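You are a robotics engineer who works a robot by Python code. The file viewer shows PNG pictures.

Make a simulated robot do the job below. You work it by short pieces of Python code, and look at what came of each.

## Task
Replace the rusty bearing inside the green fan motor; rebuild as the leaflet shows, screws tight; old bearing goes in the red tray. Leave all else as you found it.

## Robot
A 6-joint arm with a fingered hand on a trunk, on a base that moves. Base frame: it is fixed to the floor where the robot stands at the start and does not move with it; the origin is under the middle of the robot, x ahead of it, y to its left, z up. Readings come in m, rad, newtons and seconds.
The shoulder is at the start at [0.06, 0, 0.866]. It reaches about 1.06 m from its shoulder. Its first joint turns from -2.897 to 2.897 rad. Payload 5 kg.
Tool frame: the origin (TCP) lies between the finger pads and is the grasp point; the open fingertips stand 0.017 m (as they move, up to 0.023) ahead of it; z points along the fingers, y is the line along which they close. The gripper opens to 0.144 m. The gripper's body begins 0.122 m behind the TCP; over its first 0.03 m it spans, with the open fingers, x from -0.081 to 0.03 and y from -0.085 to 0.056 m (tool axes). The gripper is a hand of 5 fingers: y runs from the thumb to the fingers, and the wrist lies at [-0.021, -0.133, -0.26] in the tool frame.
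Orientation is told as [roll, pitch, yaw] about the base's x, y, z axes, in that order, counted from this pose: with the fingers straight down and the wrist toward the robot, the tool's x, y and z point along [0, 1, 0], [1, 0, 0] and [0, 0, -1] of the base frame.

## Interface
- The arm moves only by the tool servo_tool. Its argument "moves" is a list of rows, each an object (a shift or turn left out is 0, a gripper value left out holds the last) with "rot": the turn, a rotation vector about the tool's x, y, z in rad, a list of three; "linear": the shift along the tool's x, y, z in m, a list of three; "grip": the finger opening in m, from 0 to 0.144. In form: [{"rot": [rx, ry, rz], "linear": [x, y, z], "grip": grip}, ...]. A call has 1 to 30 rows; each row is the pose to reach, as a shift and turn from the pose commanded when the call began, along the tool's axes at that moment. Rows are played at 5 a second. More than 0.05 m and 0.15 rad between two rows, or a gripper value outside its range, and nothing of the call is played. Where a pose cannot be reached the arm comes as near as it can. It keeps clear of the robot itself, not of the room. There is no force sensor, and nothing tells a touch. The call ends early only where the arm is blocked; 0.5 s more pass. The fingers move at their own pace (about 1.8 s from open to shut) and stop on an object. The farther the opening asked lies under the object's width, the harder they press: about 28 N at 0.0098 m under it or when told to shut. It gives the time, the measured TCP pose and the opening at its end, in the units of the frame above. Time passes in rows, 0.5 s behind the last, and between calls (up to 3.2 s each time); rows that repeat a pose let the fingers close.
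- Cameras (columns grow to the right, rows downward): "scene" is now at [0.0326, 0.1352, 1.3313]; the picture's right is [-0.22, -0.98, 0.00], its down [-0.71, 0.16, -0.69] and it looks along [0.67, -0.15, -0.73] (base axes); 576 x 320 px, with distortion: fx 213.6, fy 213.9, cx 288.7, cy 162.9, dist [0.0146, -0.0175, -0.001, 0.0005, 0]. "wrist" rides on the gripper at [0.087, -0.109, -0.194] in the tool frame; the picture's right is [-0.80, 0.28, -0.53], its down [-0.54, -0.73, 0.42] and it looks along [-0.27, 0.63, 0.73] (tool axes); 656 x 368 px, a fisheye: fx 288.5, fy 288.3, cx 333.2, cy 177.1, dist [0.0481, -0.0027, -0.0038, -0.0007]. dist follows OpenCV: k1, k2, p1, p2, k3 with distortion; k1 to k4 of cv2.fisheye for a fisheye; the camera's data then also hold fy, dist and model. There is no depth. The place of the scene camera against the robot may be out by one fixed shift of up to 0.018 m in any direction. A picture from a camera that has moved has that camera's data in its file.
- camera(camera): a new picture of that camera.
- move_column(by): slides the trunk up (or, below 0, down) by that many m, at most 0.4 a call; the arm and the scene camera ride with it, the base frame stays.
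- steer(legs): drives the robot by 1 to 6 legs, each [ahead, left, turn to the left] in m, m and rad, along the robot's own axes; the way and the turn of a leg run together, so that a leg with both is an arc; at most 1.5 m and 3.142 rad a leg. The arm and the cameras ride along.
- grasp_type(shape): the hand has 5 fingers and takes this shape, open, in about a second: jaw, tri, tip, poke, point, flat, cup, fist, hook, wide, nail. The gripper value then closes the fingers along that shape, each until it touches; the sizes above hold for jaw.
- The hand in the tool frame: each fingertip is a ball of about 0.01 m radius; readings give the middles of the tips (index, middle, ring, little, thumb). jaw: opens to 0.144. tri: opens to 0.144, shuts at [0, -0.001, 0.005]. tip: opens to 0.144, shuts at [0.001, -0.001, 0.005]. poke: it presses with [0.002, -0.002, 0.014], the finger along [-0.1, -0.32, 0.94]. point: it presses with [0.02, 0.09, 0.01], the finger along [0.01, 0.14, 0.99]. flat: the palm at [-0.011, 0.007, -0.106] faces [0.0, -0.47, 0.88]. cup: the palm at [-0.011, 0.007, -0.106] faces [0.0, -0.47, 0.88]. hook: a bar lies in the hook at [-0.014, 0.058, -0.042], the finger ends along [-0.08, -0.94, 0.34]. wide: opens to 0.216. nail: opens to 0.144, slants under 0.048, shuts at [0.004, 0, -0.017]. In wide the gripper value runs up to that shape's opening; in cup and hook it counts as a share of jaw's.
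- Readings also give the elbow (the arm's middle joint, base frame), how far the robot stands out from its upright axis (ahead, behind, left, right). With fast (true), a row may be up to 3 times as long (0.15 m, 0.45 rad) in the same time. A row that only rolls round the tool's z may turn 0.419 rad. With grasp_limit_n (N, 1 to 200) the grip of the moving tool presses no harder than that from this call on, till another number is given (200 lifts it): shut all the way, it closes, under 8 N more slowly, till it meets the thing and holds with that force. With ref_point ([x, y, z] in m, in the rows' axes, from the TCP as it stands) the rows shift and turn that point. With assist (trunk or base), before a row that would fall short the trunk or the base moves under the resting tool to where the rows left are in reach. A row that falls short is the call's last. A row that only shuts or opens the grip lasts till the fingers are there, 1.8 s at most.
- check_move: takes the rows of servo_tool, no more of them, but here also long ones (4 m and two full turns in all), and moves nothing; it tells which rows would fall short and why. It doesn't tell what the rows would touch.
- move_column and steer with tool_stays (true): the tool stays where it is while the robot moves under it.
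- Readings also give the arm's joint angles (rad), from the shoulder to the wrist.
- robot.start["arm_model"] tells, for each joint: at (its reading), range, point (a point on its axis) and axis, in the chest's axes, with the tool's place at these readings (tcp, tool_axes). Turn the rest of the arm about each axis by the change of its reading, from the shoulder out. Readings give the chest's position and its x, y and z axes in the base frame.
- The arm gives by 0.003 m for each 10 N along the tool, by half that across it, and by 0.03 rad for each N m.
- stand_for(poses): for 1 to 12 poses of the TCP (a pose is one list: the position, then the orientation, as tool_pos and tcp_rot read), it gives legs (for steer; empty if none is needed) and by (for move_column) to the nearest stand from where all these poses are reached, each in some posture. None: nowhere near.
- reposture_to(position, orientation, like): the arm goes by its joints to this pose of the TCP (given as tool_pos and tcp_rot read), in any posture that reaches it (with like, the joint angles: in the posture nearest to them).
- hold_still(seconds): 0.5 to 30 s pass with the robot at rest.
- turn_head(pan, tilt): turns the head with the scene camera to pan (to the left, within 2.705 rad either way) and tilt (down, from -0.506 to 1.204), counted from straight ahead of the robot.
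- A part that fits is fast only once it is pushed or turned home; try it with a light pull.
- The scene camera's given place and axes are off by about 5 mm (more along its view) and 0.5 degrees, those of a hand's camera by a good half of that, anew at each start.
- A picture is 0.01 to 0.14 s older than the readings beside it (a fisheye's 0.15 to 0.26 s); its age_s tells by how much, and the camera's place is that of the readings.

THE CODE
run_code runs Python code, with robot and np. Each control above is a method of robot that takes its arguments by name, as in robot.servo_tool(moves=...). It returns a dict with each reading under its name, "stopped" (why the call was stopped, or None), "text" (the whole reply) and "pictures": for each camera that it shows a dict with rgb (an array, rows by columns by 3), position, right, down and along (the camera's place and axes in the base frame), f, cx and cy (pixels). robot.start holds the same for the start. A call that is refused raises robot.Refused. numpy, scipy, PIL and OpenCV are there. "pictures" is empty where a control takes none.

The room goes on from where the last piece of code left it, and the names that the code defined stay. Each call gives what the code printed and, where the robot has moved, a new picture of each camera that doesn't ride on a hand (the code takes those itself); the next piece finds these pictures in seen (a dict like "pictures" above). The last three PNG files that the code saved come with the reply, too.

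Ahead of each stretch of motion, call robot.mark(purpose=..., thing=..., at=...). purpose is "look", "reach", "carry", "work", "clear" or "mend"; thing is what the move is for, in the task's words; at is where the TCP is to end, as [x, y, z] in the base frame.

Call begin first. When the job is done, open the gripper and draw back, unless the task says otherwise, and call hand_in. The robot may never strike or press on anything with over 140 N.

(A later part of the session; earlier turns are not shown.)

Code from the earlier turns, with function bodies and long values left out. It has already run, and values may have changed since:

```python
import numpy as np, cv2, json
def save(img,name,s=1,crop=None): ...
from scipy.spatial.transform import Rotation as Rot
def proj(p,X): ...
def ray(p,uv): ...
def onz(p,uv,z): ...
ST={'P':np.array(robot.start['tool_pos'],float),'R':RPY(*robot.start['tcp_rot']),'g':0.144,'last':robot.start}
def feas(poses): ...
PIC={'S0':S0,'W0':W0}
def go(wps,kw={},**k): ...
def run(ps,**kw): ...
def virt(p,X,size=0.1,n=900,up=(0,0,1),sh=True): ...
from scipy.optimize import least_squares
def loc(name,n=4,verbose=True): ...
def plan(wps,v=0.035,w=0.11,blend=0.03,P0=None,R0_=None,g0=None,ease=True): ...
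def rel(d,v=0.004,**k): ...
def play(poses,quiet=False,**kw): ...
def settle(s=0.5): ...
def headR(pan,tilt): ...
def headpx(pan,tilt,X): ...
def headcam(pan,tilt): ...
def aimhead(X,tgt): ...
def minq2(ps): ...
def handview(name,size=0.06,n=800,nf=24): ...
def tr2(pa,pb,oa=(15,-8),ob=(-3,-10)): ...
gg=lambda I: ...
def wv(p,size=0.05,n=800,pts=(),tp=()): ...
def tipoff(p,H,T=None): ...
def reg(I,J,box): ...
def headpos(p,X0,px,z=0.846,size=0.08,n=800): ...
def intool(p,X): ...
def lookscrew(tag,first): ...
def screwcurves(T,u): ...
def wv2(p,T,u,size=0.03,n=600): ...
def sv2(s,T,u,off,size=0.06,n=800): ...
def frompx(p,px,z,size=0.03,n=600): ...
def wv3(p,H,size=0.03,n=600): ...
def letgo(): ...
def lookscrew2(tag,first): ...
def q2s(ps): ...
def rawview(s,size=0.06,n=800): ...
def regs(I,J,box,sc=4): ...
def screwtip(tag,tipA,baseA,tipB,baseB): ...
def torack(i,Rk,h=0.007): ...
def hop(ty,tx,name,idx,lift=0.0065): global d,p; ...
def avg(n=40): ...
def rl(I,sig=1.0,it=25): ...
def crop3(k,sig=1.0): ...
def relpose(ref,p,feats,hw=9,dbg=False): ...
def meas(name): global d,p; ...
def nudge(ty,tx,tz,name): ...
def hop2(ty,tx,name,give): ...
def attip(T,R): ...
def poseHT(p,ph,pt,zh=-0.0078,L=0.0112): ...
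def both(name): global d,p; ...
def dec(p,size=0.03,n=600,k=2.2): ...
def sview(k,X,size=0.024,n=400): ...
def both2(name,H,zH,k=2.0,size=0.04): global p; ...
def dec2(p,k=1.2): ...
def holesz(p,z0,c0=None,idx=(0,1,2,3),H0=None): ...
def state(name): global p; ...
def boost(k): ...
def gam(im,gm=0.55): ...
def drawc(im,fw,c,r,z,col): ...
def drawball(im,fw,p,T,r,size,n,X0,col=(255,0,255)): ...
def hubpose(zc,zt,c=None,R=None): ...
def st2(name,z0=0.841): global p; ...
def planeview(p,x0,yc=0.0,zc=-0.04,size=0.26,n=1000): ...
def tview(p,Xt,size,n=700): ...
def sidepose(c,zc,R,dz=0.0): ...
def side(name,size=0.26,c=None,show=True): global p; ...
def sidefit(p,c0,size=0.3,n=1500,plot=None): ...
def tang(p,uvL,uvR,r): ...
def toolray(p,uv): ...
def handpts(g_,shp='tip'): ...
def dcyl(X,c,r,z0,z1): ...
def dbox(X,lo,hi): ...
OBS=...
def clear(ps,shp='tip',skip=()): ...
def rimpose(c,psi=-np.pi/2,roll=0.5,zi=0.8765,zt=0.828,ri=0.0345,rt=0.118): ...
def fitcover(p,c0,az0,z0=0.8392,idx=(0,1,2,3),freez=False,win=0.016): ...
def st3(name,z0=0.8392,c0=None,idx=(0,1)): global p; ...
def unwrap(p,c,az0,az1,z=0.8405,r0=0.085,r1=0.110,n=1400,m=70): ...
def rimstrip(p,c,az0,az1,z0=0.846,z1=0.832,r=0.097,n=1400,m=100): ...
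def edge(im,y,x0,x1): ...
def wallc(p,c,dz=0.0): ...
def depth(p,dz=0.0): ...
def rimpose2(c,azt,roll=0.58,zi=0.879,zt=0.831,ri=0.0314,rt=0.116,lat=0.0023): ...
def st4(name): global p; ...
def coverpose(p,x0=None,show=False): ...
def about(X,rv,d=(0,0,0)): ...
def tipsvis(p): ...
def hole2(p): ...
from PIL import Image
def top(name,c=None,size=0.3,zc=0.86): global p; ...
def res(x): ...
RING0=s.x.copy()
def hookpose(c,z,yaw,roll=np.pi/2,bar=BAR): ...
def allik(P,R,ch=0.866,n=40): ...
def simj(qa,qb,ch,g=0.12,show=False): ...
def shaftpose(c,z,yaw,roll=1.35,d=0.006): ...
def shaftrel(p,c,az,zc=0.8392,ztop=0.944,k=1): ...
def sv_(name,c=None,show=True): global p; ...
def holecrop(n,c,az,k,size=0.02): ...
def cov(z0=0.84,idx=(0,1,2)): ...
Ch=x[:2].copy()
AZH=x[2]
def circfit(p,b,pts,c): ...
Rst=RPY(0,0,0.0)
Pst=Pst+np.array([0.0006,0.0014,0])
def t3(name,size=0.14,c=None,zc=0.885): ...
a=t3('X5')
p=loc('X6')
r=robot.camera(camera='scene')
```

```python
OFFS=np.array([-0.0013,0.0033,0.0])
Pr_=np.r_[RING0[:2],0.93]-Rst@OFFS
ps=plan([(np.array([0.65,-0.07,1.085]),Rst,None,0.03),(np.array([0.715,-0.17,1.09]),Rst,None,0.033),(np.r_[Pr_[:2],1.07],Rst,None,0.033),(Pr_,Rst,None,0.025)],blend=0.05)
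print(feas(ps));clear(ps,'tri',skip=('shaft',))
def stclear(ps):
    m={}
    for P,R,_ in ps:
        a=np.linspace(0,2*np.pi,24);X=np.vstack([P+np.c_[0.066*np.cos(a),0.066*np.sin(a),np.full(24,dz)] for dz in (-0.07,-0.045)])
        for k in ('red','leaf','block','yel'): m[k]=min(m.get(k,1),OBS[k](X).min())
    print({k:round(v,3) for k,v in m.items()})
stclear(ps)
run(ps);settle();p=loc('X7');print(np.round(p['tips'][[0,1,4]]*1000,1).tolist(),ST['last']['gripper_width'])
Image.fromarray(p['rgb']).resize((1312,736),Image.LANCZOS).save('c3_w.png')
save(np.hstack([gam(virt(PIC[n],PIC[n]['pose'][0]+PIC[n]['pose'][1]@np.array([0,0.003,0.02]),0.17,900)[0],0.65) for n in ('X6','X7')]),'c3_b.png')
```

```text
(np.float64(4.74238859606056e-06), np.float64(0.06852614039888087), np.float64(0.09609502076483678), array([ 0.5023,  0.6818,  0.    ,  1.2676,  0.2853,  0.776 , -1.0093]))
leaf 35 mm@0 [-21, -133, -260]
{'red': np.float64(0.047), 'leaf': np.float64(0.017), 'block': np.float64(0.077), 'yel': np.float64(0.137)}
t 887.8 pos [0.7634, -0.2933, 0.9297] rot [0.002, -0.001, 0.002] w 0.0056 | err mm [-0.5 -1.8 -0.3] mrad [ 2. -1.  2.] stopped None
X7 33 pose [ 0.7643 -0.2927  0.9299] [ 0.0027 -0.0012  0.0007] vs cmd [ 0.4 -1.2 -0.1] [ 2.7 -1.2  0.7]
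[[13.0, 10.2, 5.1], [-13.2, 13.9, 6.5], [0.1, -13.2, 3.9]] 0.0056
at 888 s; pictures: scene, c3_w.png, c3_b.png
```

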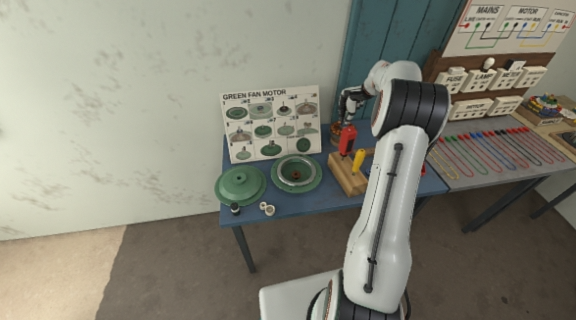

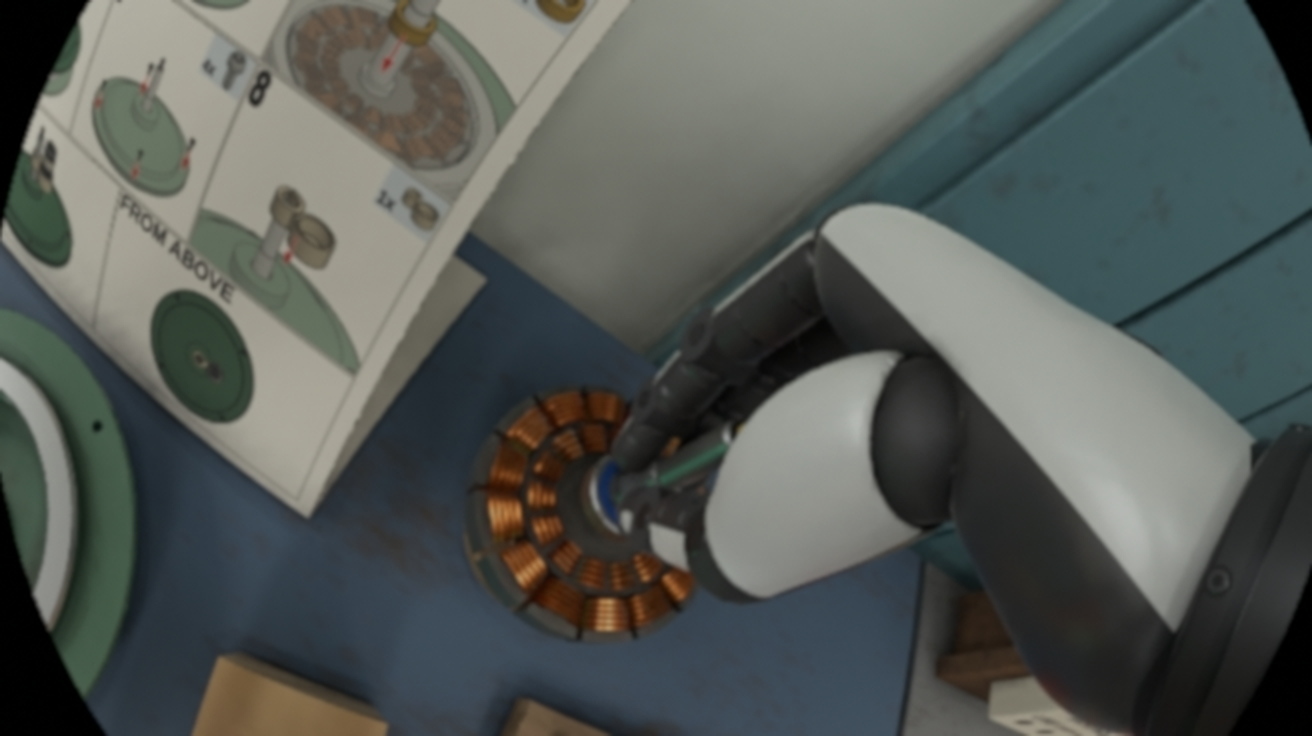

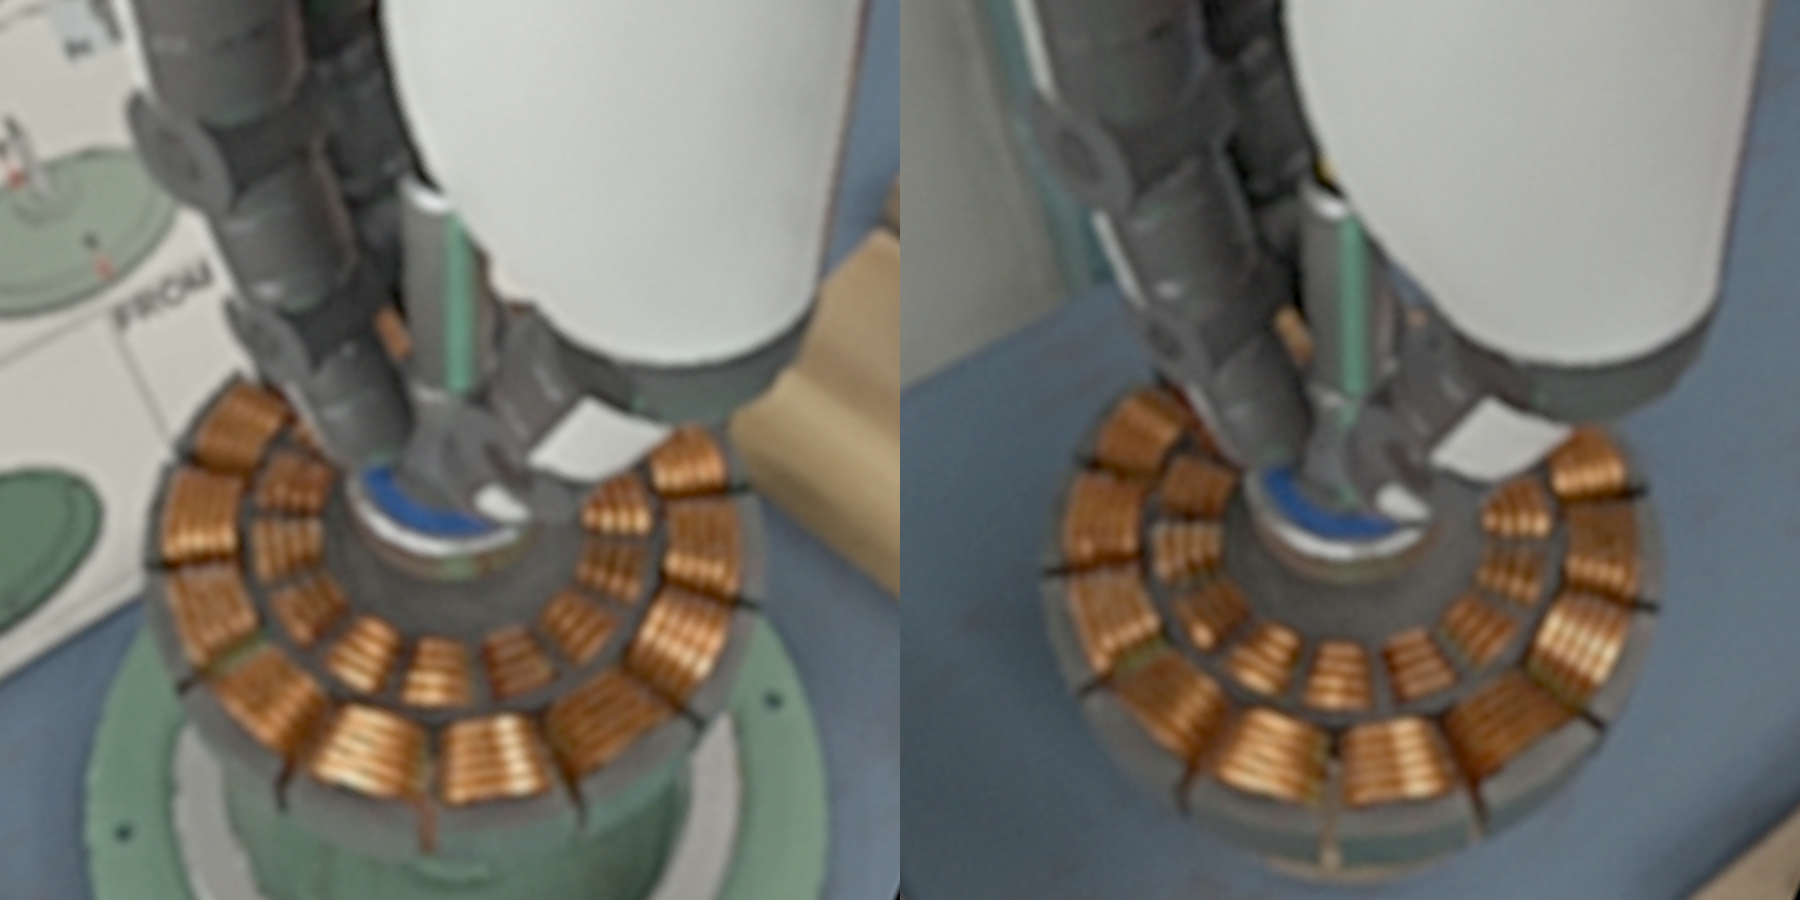

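```python
def stview(n,X=None):
    q=PIC[n];X=q['pose'][0]+q['pose'][1]@np.array([0,0.003,0.03]) if X is None else X
    return virt(q,X,0.15,1500)
im,bA,fA=stview('X3');im2,bB,fB=stview('X7')
save(gam(im,0.6),'c3_a.png');save(gam(im2,0.6),'c3_b.png')
```

```text
at 888 s; pictures: c3_a.png, c3_b.png
```

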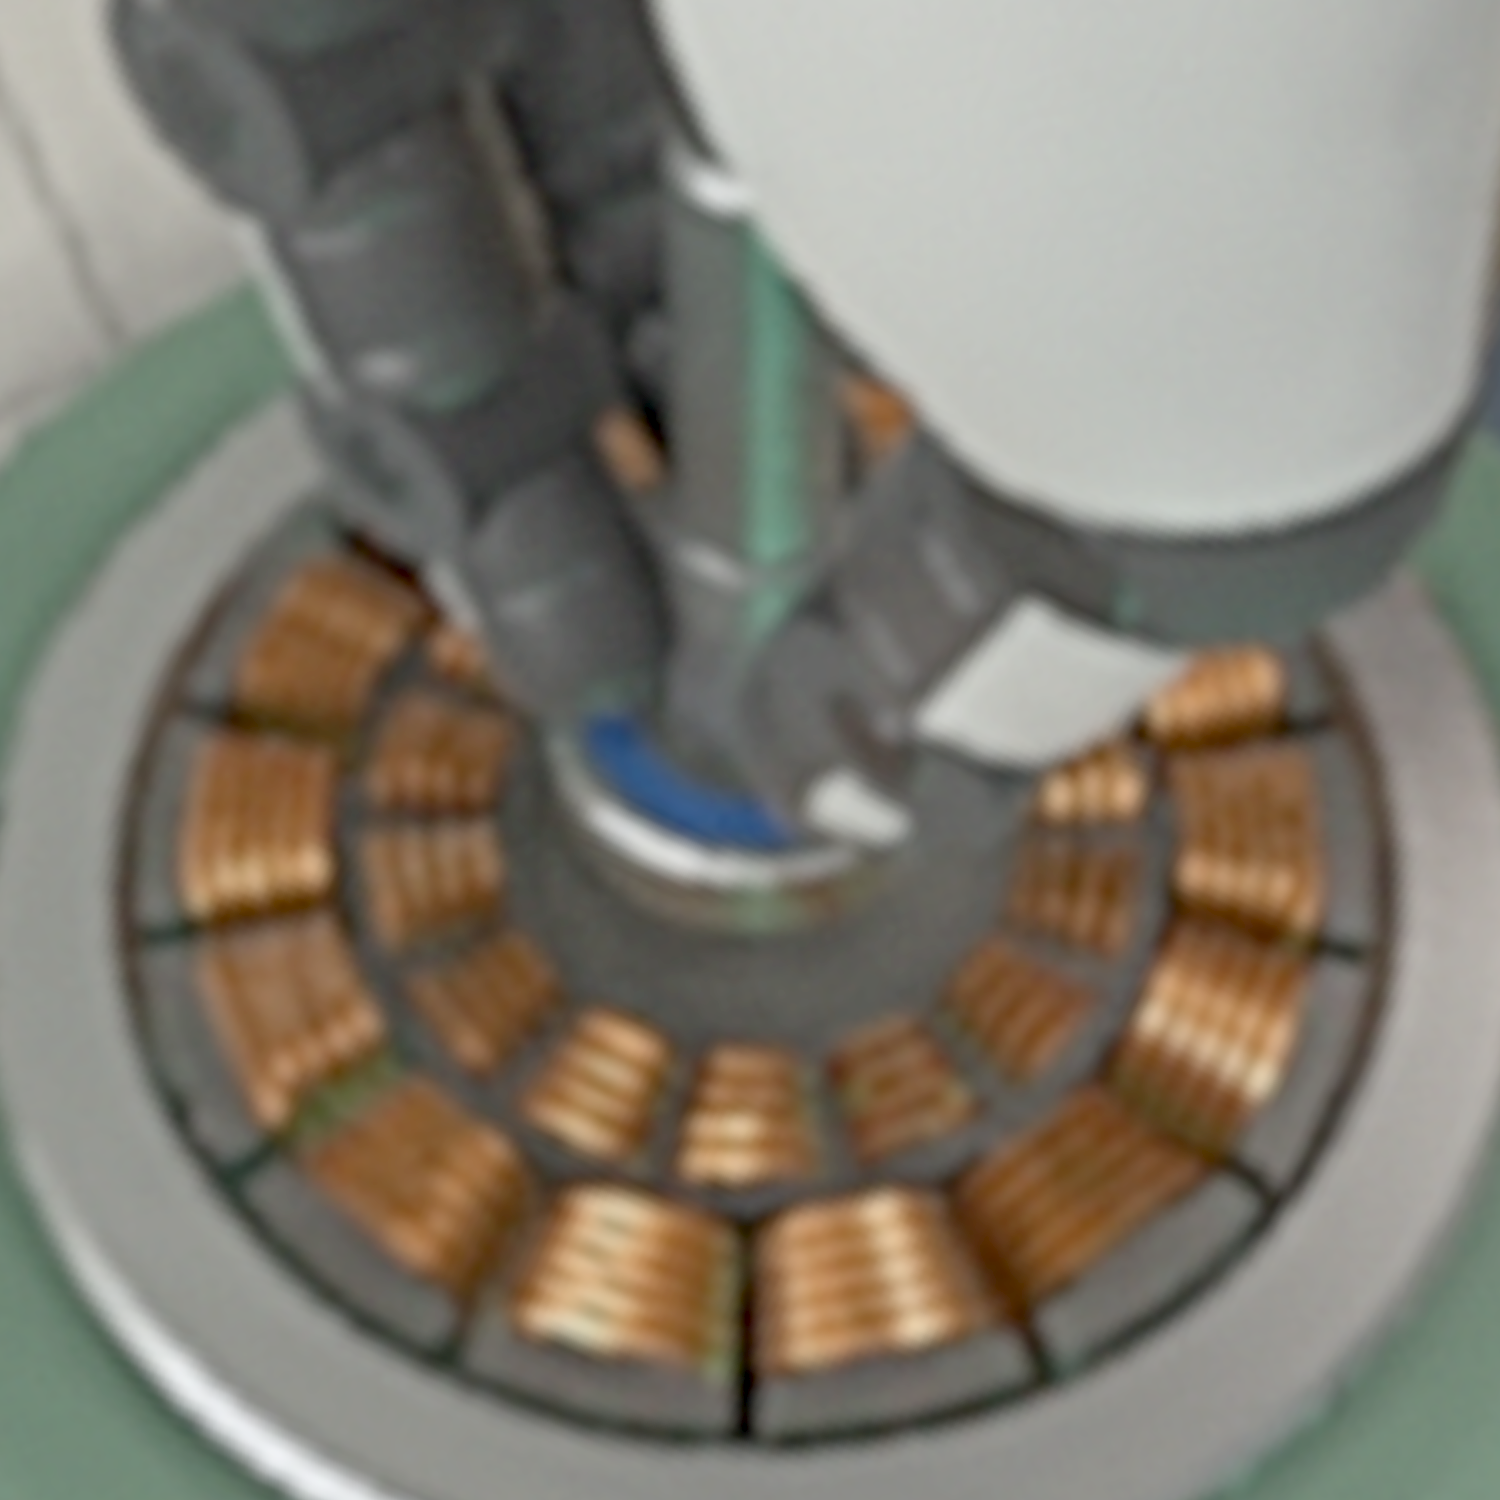

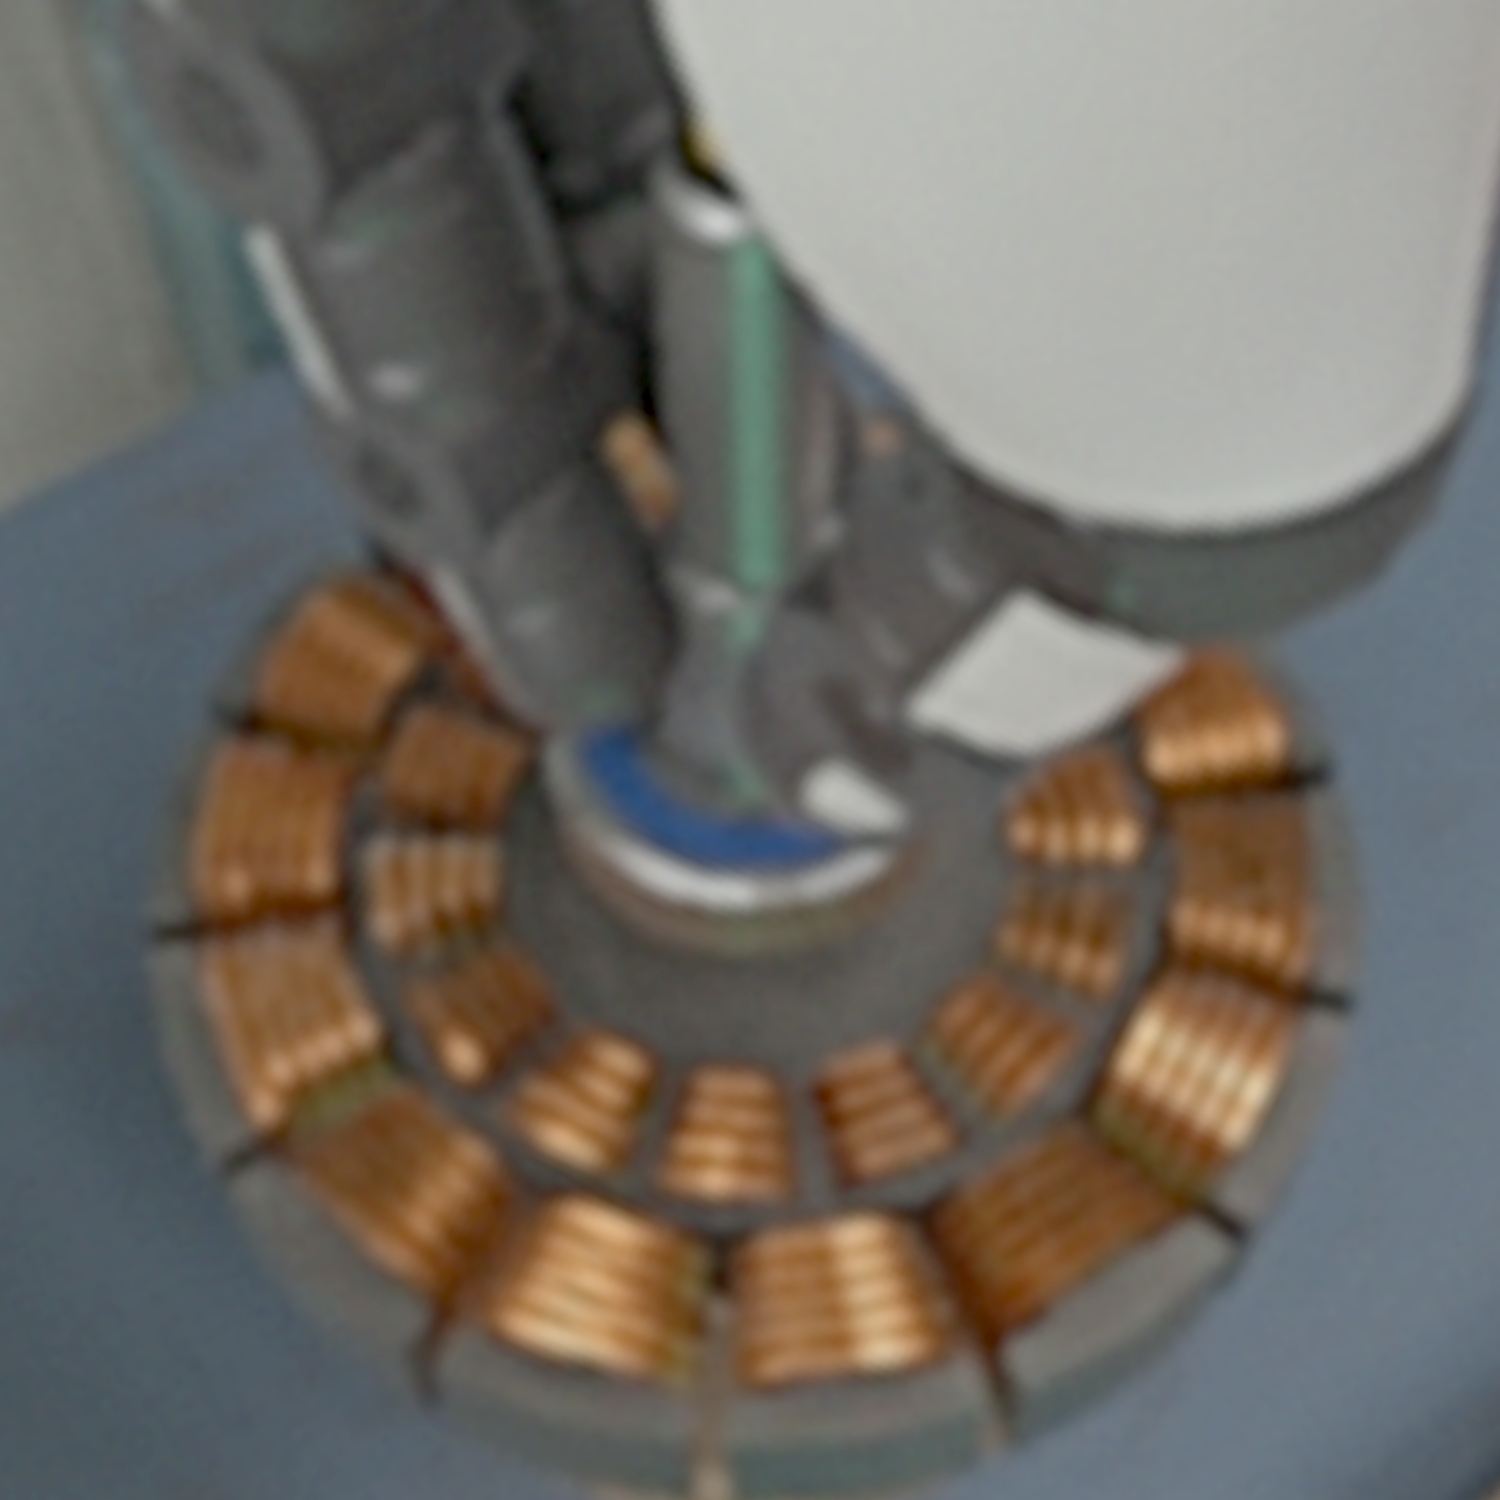

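```python
FA=[((205,708),.844),((165,935),.844),((250,1170),.844),((470,1335),.844),((743,1400),.844),((1035,1355),.844),((1252,1182),.844),((1335,948),.844),((1308,728),.844),
((438,755),.8467),((432,880),.8467),((483,1005),.8467),((597,1085),.8467),((745,1115),.8467),((903,1088),.8467),((1018,1008),.8467),((1078,893),.8467),((717,192),.9425),((712,565),.901)]
XS=np.array([onz(PIC['X3'],bA(*u),z)[0] for u,z in FA]);print(np.round(np.linalg.norm(XS[:,:2]-Ch,axis=1)*1000,1))
XS0=XS-np.r_[Ch,0.844]
def stfit(q,b,pts,z0):
    ok=[i for i,u in enumerate(pts) if u is not None];uv=np.array([b(*pts[i]) for i in ok])
    def res(d): return (proj(q,d[:3]+Rot.from_rotvec(d[3:]).apply(XS0[ok]))-uv).ravel()
    s=least_squares(res,np.r_[q['pose'][0][:2],z0,0,0,0],x_scale=[1e-3]*3+[1e-2]*3,loss='soft_l1');d=s.x;Rm=Rot.from_rotvec(d[3:]).as_matrix()
    print('top centre',np.round(d[:3],4),'rot deg',np.round(np.degrees(d[3:]),1),'stub',np.round(d[:3]+Rm@[0,0,-0.04],4),'rms',round(np.sqrt(np.mean(s.fun**2)),2),'in tool',np.round(intool(q,d[:3])*1000,1));return d
FB=[(238,716),(180,930),(250,1152),(438,1330),(713,1410),(993,1370),(1222,1222),(1322,998),(1305,776),(450,765),(435,888),(482,1018),(582,1100),(727,1133),(885,1113),(1000,1042),(1068,935),(705,215),(708,592)]
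d=stfit(PIC['X7'],bB,FB,0.88);print(RING0)
```

```text
[61.7 62.2 62.7 61.4 61.4 62.7 62.4 60.9 60.8 34.6 34.3 35.1 34.5 33.9
 34.1 34.3 34.2  4.9  8.1]
top centre [ 0.7676 -0.2942  0.8765] rot deg [ 0.4  1.5 -3.3] stub [ 0.7666 -0.2939  0.8365] rms 0.43 in tool [-1.6  3.3 53.4]
[ 0.7672 -0.2928  0.05    0.8224]
at 888 s; pictures: none, as the robot has not moved
```

```python
go([(np.r_[ST['P'][:2]+[0.0005,0.001],0.910],Rst,None,0.01),(np.r_[ST['P'][:2]+[0.0005,0.001],0.899],Rst,None,0.004)])
a=t3('X8',c=RING0[:2],size=0.17,zc=0.87);save(np.hstack([gam(virt(PIC[n],PIC[n]['pose'][0]+PIC[n]['pose'][1]@np.array([0,0.003,0.02]),0.17,900)[0],0.65) for n in ('X7','X8')]),'c3_b.png')
```

```text
t 890.1 pos [0.7652, -0.2897, 0.8976] rot [0.002, -0.001, 0.002] w 0.0057 | err mm [ 0.8  0.8 -1.4] mrad [ 2. -1.  2.] stopped None
X8 give [ 0.6  0.3 -1.3] rot [ 3.  -0.5  1.8] tips [[775.2, -277.1, 892.6], [751.8, -290.1, 893.8]] w 0.0057 tool [[13.0, 10.2, 5.1], [0.1, -13.2, 3.9]]
    t 890.6 [[13.0, 10.2, 5.1], [-12.4, 14.6, 5.7], [0.1, -13.2, 3.9]]
at 891 s; pictures: scene, c3_b.png
```

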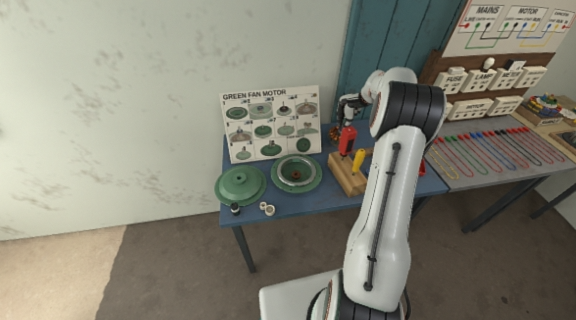

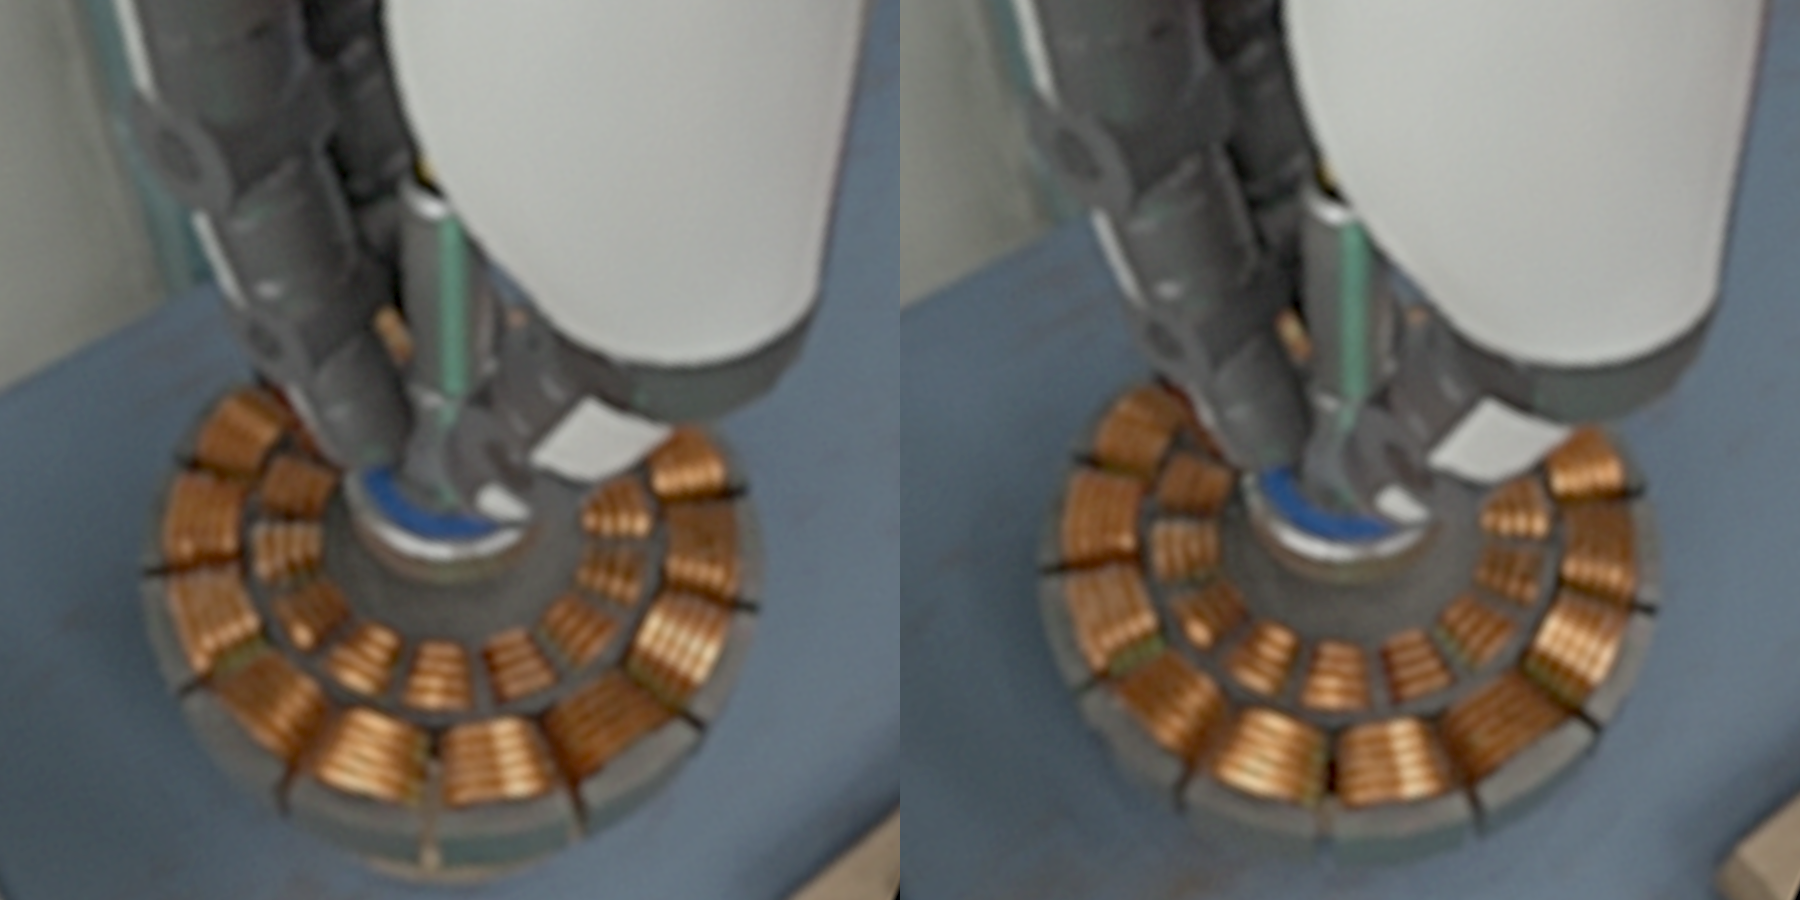

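```python
rel([0,0,-0.004],v=0.002)
a=t3('X9',c=RING0[:2],size=0.17,zc=0.87);save(np.hstack([gam(virt(PIC[n],PIC[n]['pose'][0]+PIC[n]['pose'][1]@np.array([0,0.003,0.02]),0.17,900)[0],0.65) for n in ('X8','X9')]),'c3_b.png')
```

```text
t 891.5 pos [0.7654, -0.2896, 0.8976] rot [0.002, -0.003, 0.0] w 0.0058 | err mm [1.  0.9 2.6] mrad [ 2. -3.  0.] stopped None
X9 give [0.4 0.1 2.2] rot [ 1.4 -2.5  1.4] tips [[775.0, -277.4, 892.1], [751.6, -290.3, 893.2]] w 0.0058 tool [[13.0, 10.2, 5.1], [0.1, -13.2, 3.9]]
    t 892.0 [[13.0, 10.2, 5.1], [-12.4, 14.6, 5.7], [0.1, -13.2, 3.9]]
at 892 s; pictures: scene, c3_b.png
```

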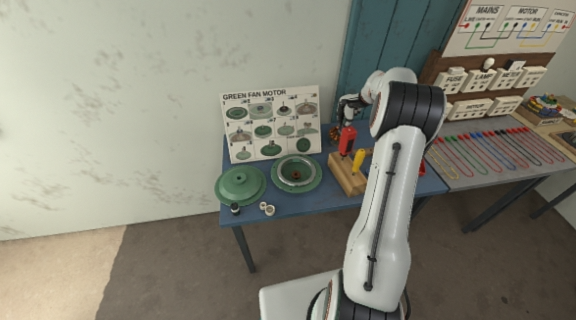

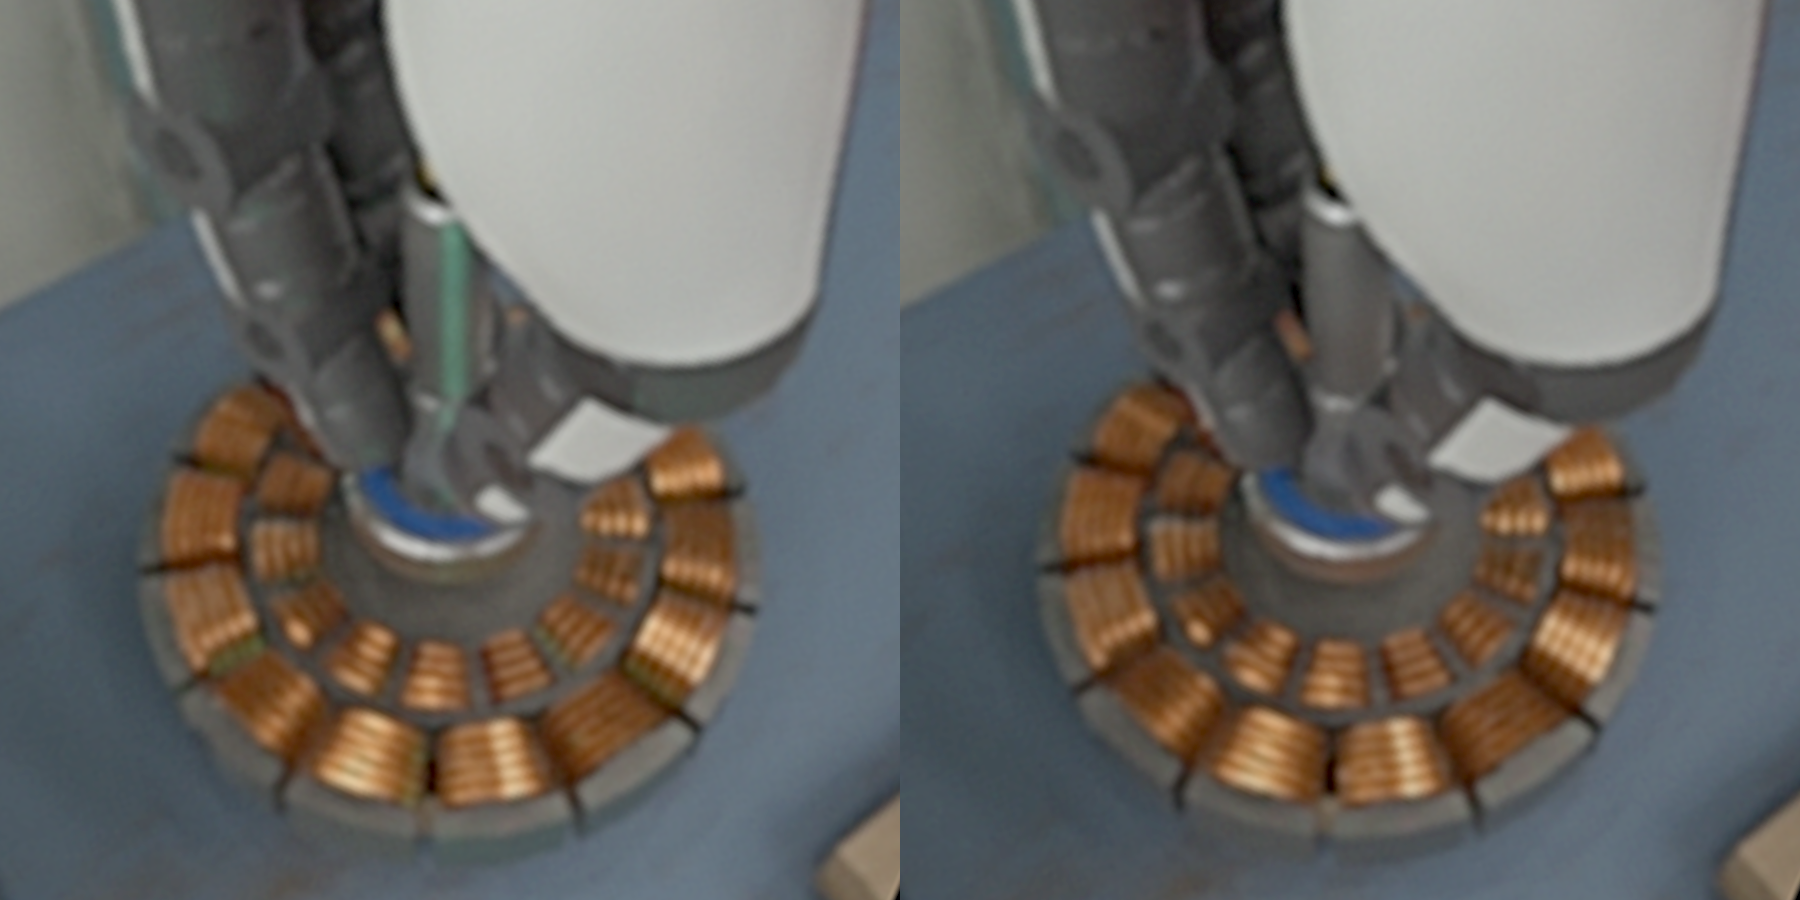

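```python
robot.mark(purpose='clear',thing='stator with its shaft',at=[0.765,-0.29,1.0])
P_=ST['P'].copy();PstRing=P_.copy()
play([(P_+[0,0,0.0015],Rst,0.02),(P_+[0,0,0.002],Rst,0.034),(P_+[0,0,0.008],Rst,0.044)],quiet=True)
a=t3('X10',c=RING0[:2],size=0.17,zc=0.87)
robot.mark(purpose='reach',thing='rusty bearing',at=[Ch[0],Ch[1],0.82])
ps=plan([(P_+[0,0,0.10],Rst,0.05,0.03),(np.array([0.70,-0.15,1.04]),Rst,0.056),(np.r_[Ch+[0.005,-0.01],0.98],Rst,0.06),(np.r_[Ch,0.90],Rst,0.06)],v=0.042,blend=0.05)
print(feas(ps));clear(ps,'tri',skip=('shaft','dome'));run(ps);settle();p=loc('Y1')
Image.fromarray(p['rgb']).resize((1312,736),Image.LANCZOS).save('c3_w.png')
im,b,fw=virt(p,(Ch[0],Ch[1],0.815),0.14,1200);save(gam(im,0.55),'c3_b.png');save(a,'c3_a.png')
```

```text
X10 give [-0.4  1.  -0.9] rot [ 3.1 -0.8  1.7] tips [[795.9, -277.5, 896.7], [731.0, -289.9, 898.8]] w 0.0456 tool [[12.0, 32.0, 5.5], [-0.3, -33.0, 3.3]]
    t 894.4 [[12.0, 32.0, 5.5], [-12.3, 32.2, 5.3], [-0.3, -33.0, 3.3]]
(np.float64(9.476296983958503e-06), np.float64(0.027214421416963803), np.float64(0.12829102657716063), array([ 0.1059,  0.0722,  0.    ,  2.2306,  0.2571,  0.2376, -0.4549]))
leaf 35 mm@0 [-21, -133, -260]
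t 898.3 pos [0.5903, -0.0202, 0.8986] rot [0.001, -0.001, -0.001] w 0.0598 | err mm [ 0.1  0.7 -1.4] mrad [ 1. -1. -1.] stopped None
Y1 20 pose [ 0.5916 -0.0204  0.8986] [-0.0001  0.0001 -0.0017] vs cmd [ 1.4  0.5 -1.4] [-0.1  0.1 -1.7]
at 899 s; pictures: scene, c3_w.png, c3_b.png, c3_a.png
```

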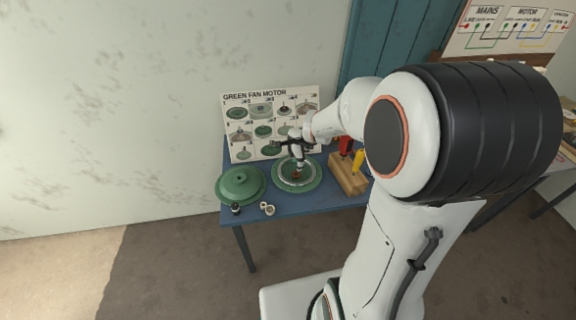

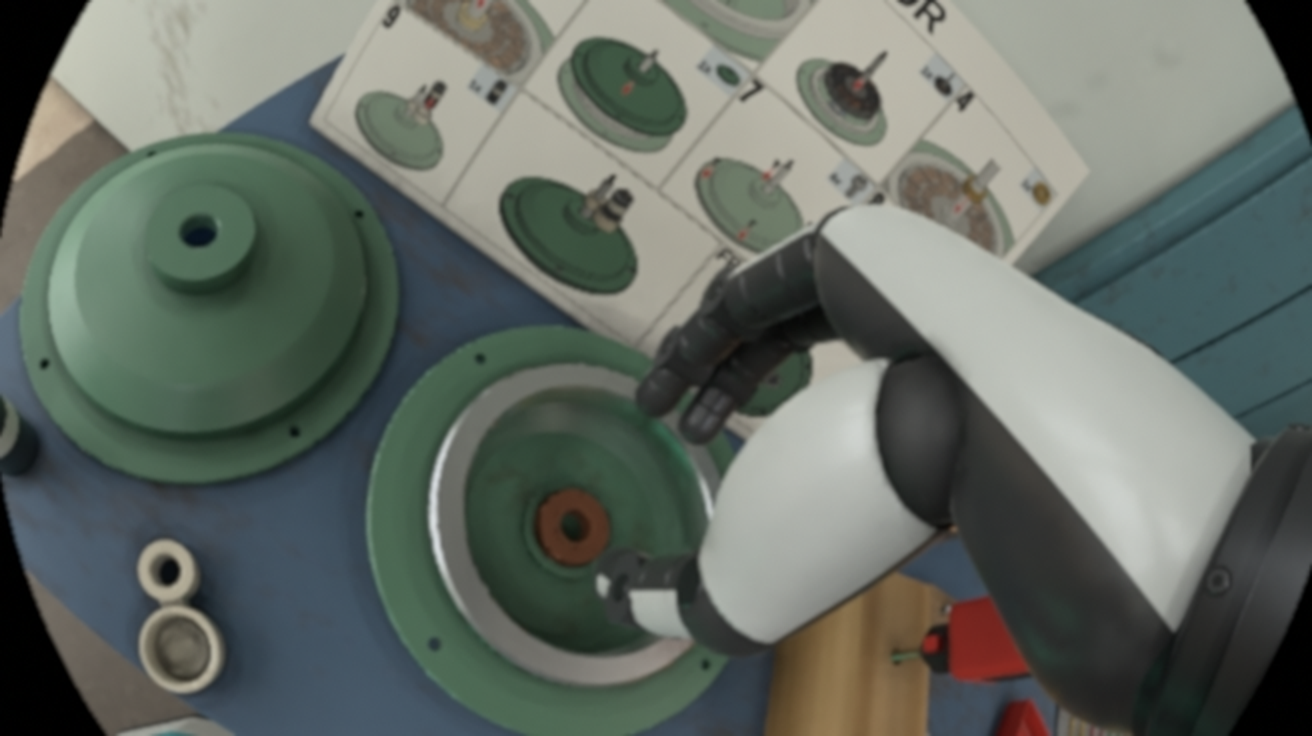

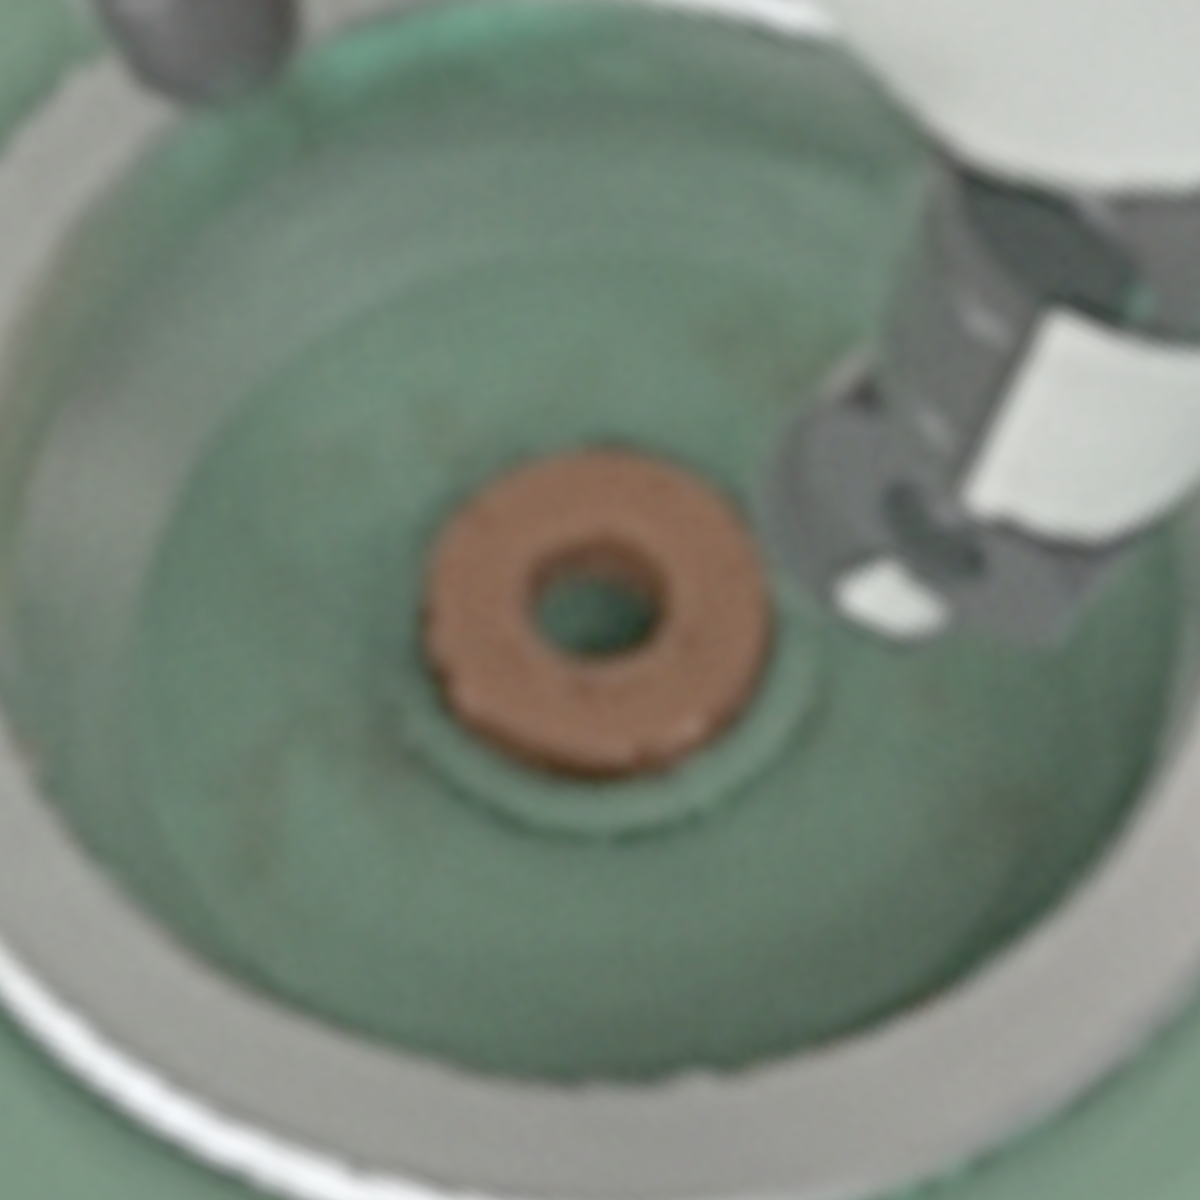

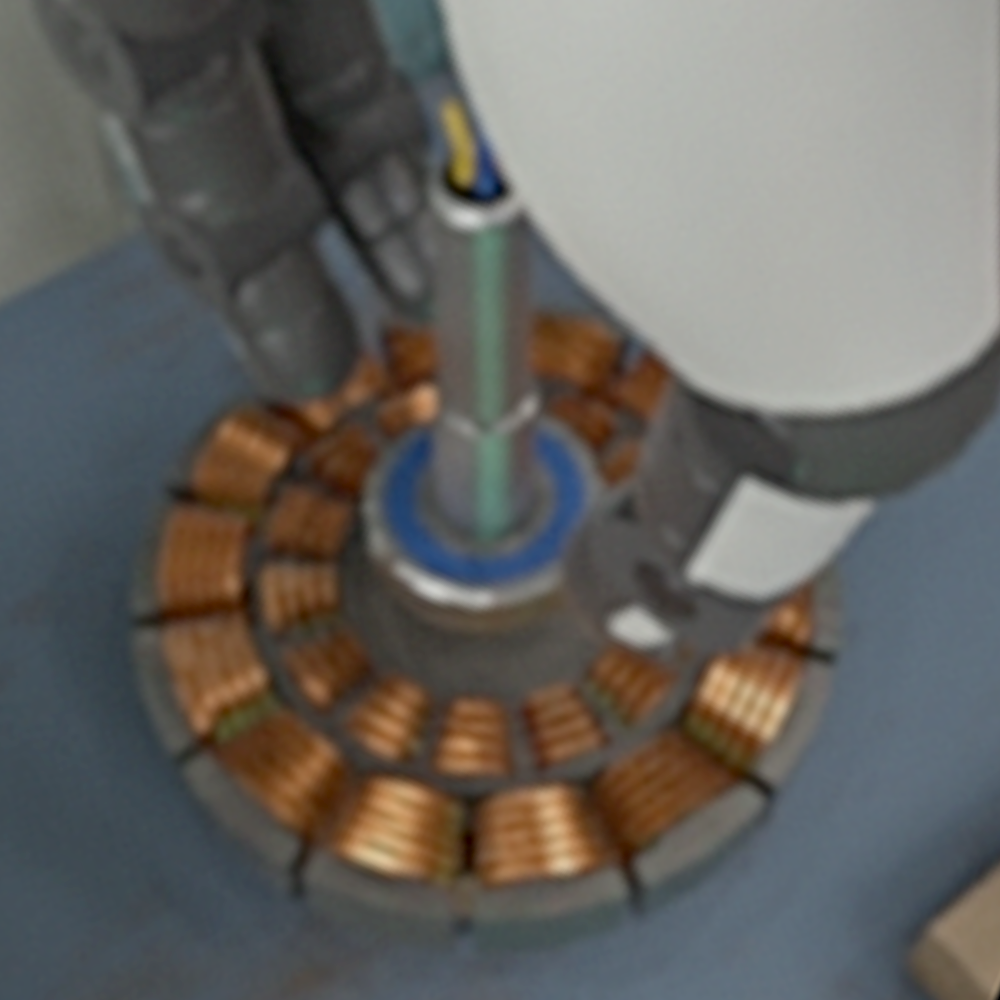

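```python
x,f=fitcover(p,Ch,AZH,z0=0.8352,win=0.02);print('housing',x,np.degrees(x[2]),f);Ch=x[:2].copy();AZH=x[2]
print('bearing top',circfit(p,b,[(425,605),(773,605),(600,447),(600,762),(480,490),(720,490),(470,712),(725,715)],Ch))
print('bore',circfit(p,b,[(528,600),(670,600),(600,535),(600,665)],Ch))
print('bearing foot',circfit(p,b,[(600,783),(500,752),(690,755),(440,680)],Ch))
print('rim outer top',circfit(p,b,[(600,828),(405,715),(815,690),(480,795),(730,790),(385,640)],Ch))
print('floor edge',circfit(p,b,[(600,255),(140,650),(260,370),(830,295),(180,870)],Ch))
for r_ in (0.02,):
    for u in [(600,762),(600,783)]:
        d_=ray(p,b(*u))[0];o=p['position'];ts=np.linspace(0.2,0.4,2001);X=o+ts[:,None]*d_;rr=np.linalg.norm(X[:,:2]-Ch,axis=1);k=np.argmax(rr<r_);print(u,X[k])
save(gam(virt(p,(Ch[0],Ch[1],0.812),0.07,1200)[0],0.5),'c3_b.png')
```

```text
housing [ 0.5893 -0.0219  1.0865  0.8352] 62.25137607429571 [ 1.8  1.  -0.3  0.1 -0.5  2.1 -0.9 -3.5 -0. ]
bearing top (array([0.0205, 0.8149]), array([ 1.2, -1.6,  0.1,  0. ,  0.9, -0.9,  1.1, -0.9]))
bore (array([0.1371, 1.0909]), array([0., 0., 0., 0.]))
bearing foot (array([0.022 , 0.8133]), array([ 0.5,  0.5, -1. , -0. ]))
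rim outer top (array([0.0265, 0.81  ]), array([ 0.1,  0.5, -0.9,  0.6, -0.7,  0.3]))
floor edge (array([0.0576, 0.8025]), array([-1.2, -0.7,  1.6,  0.2,  0.1]))
(600, 762) [ 0.5749 -0.0081  0.8136]
(600, 783) [ 0.5749 -0.0081  0.8073]
at 899 s; pictures: c3_b.png
```

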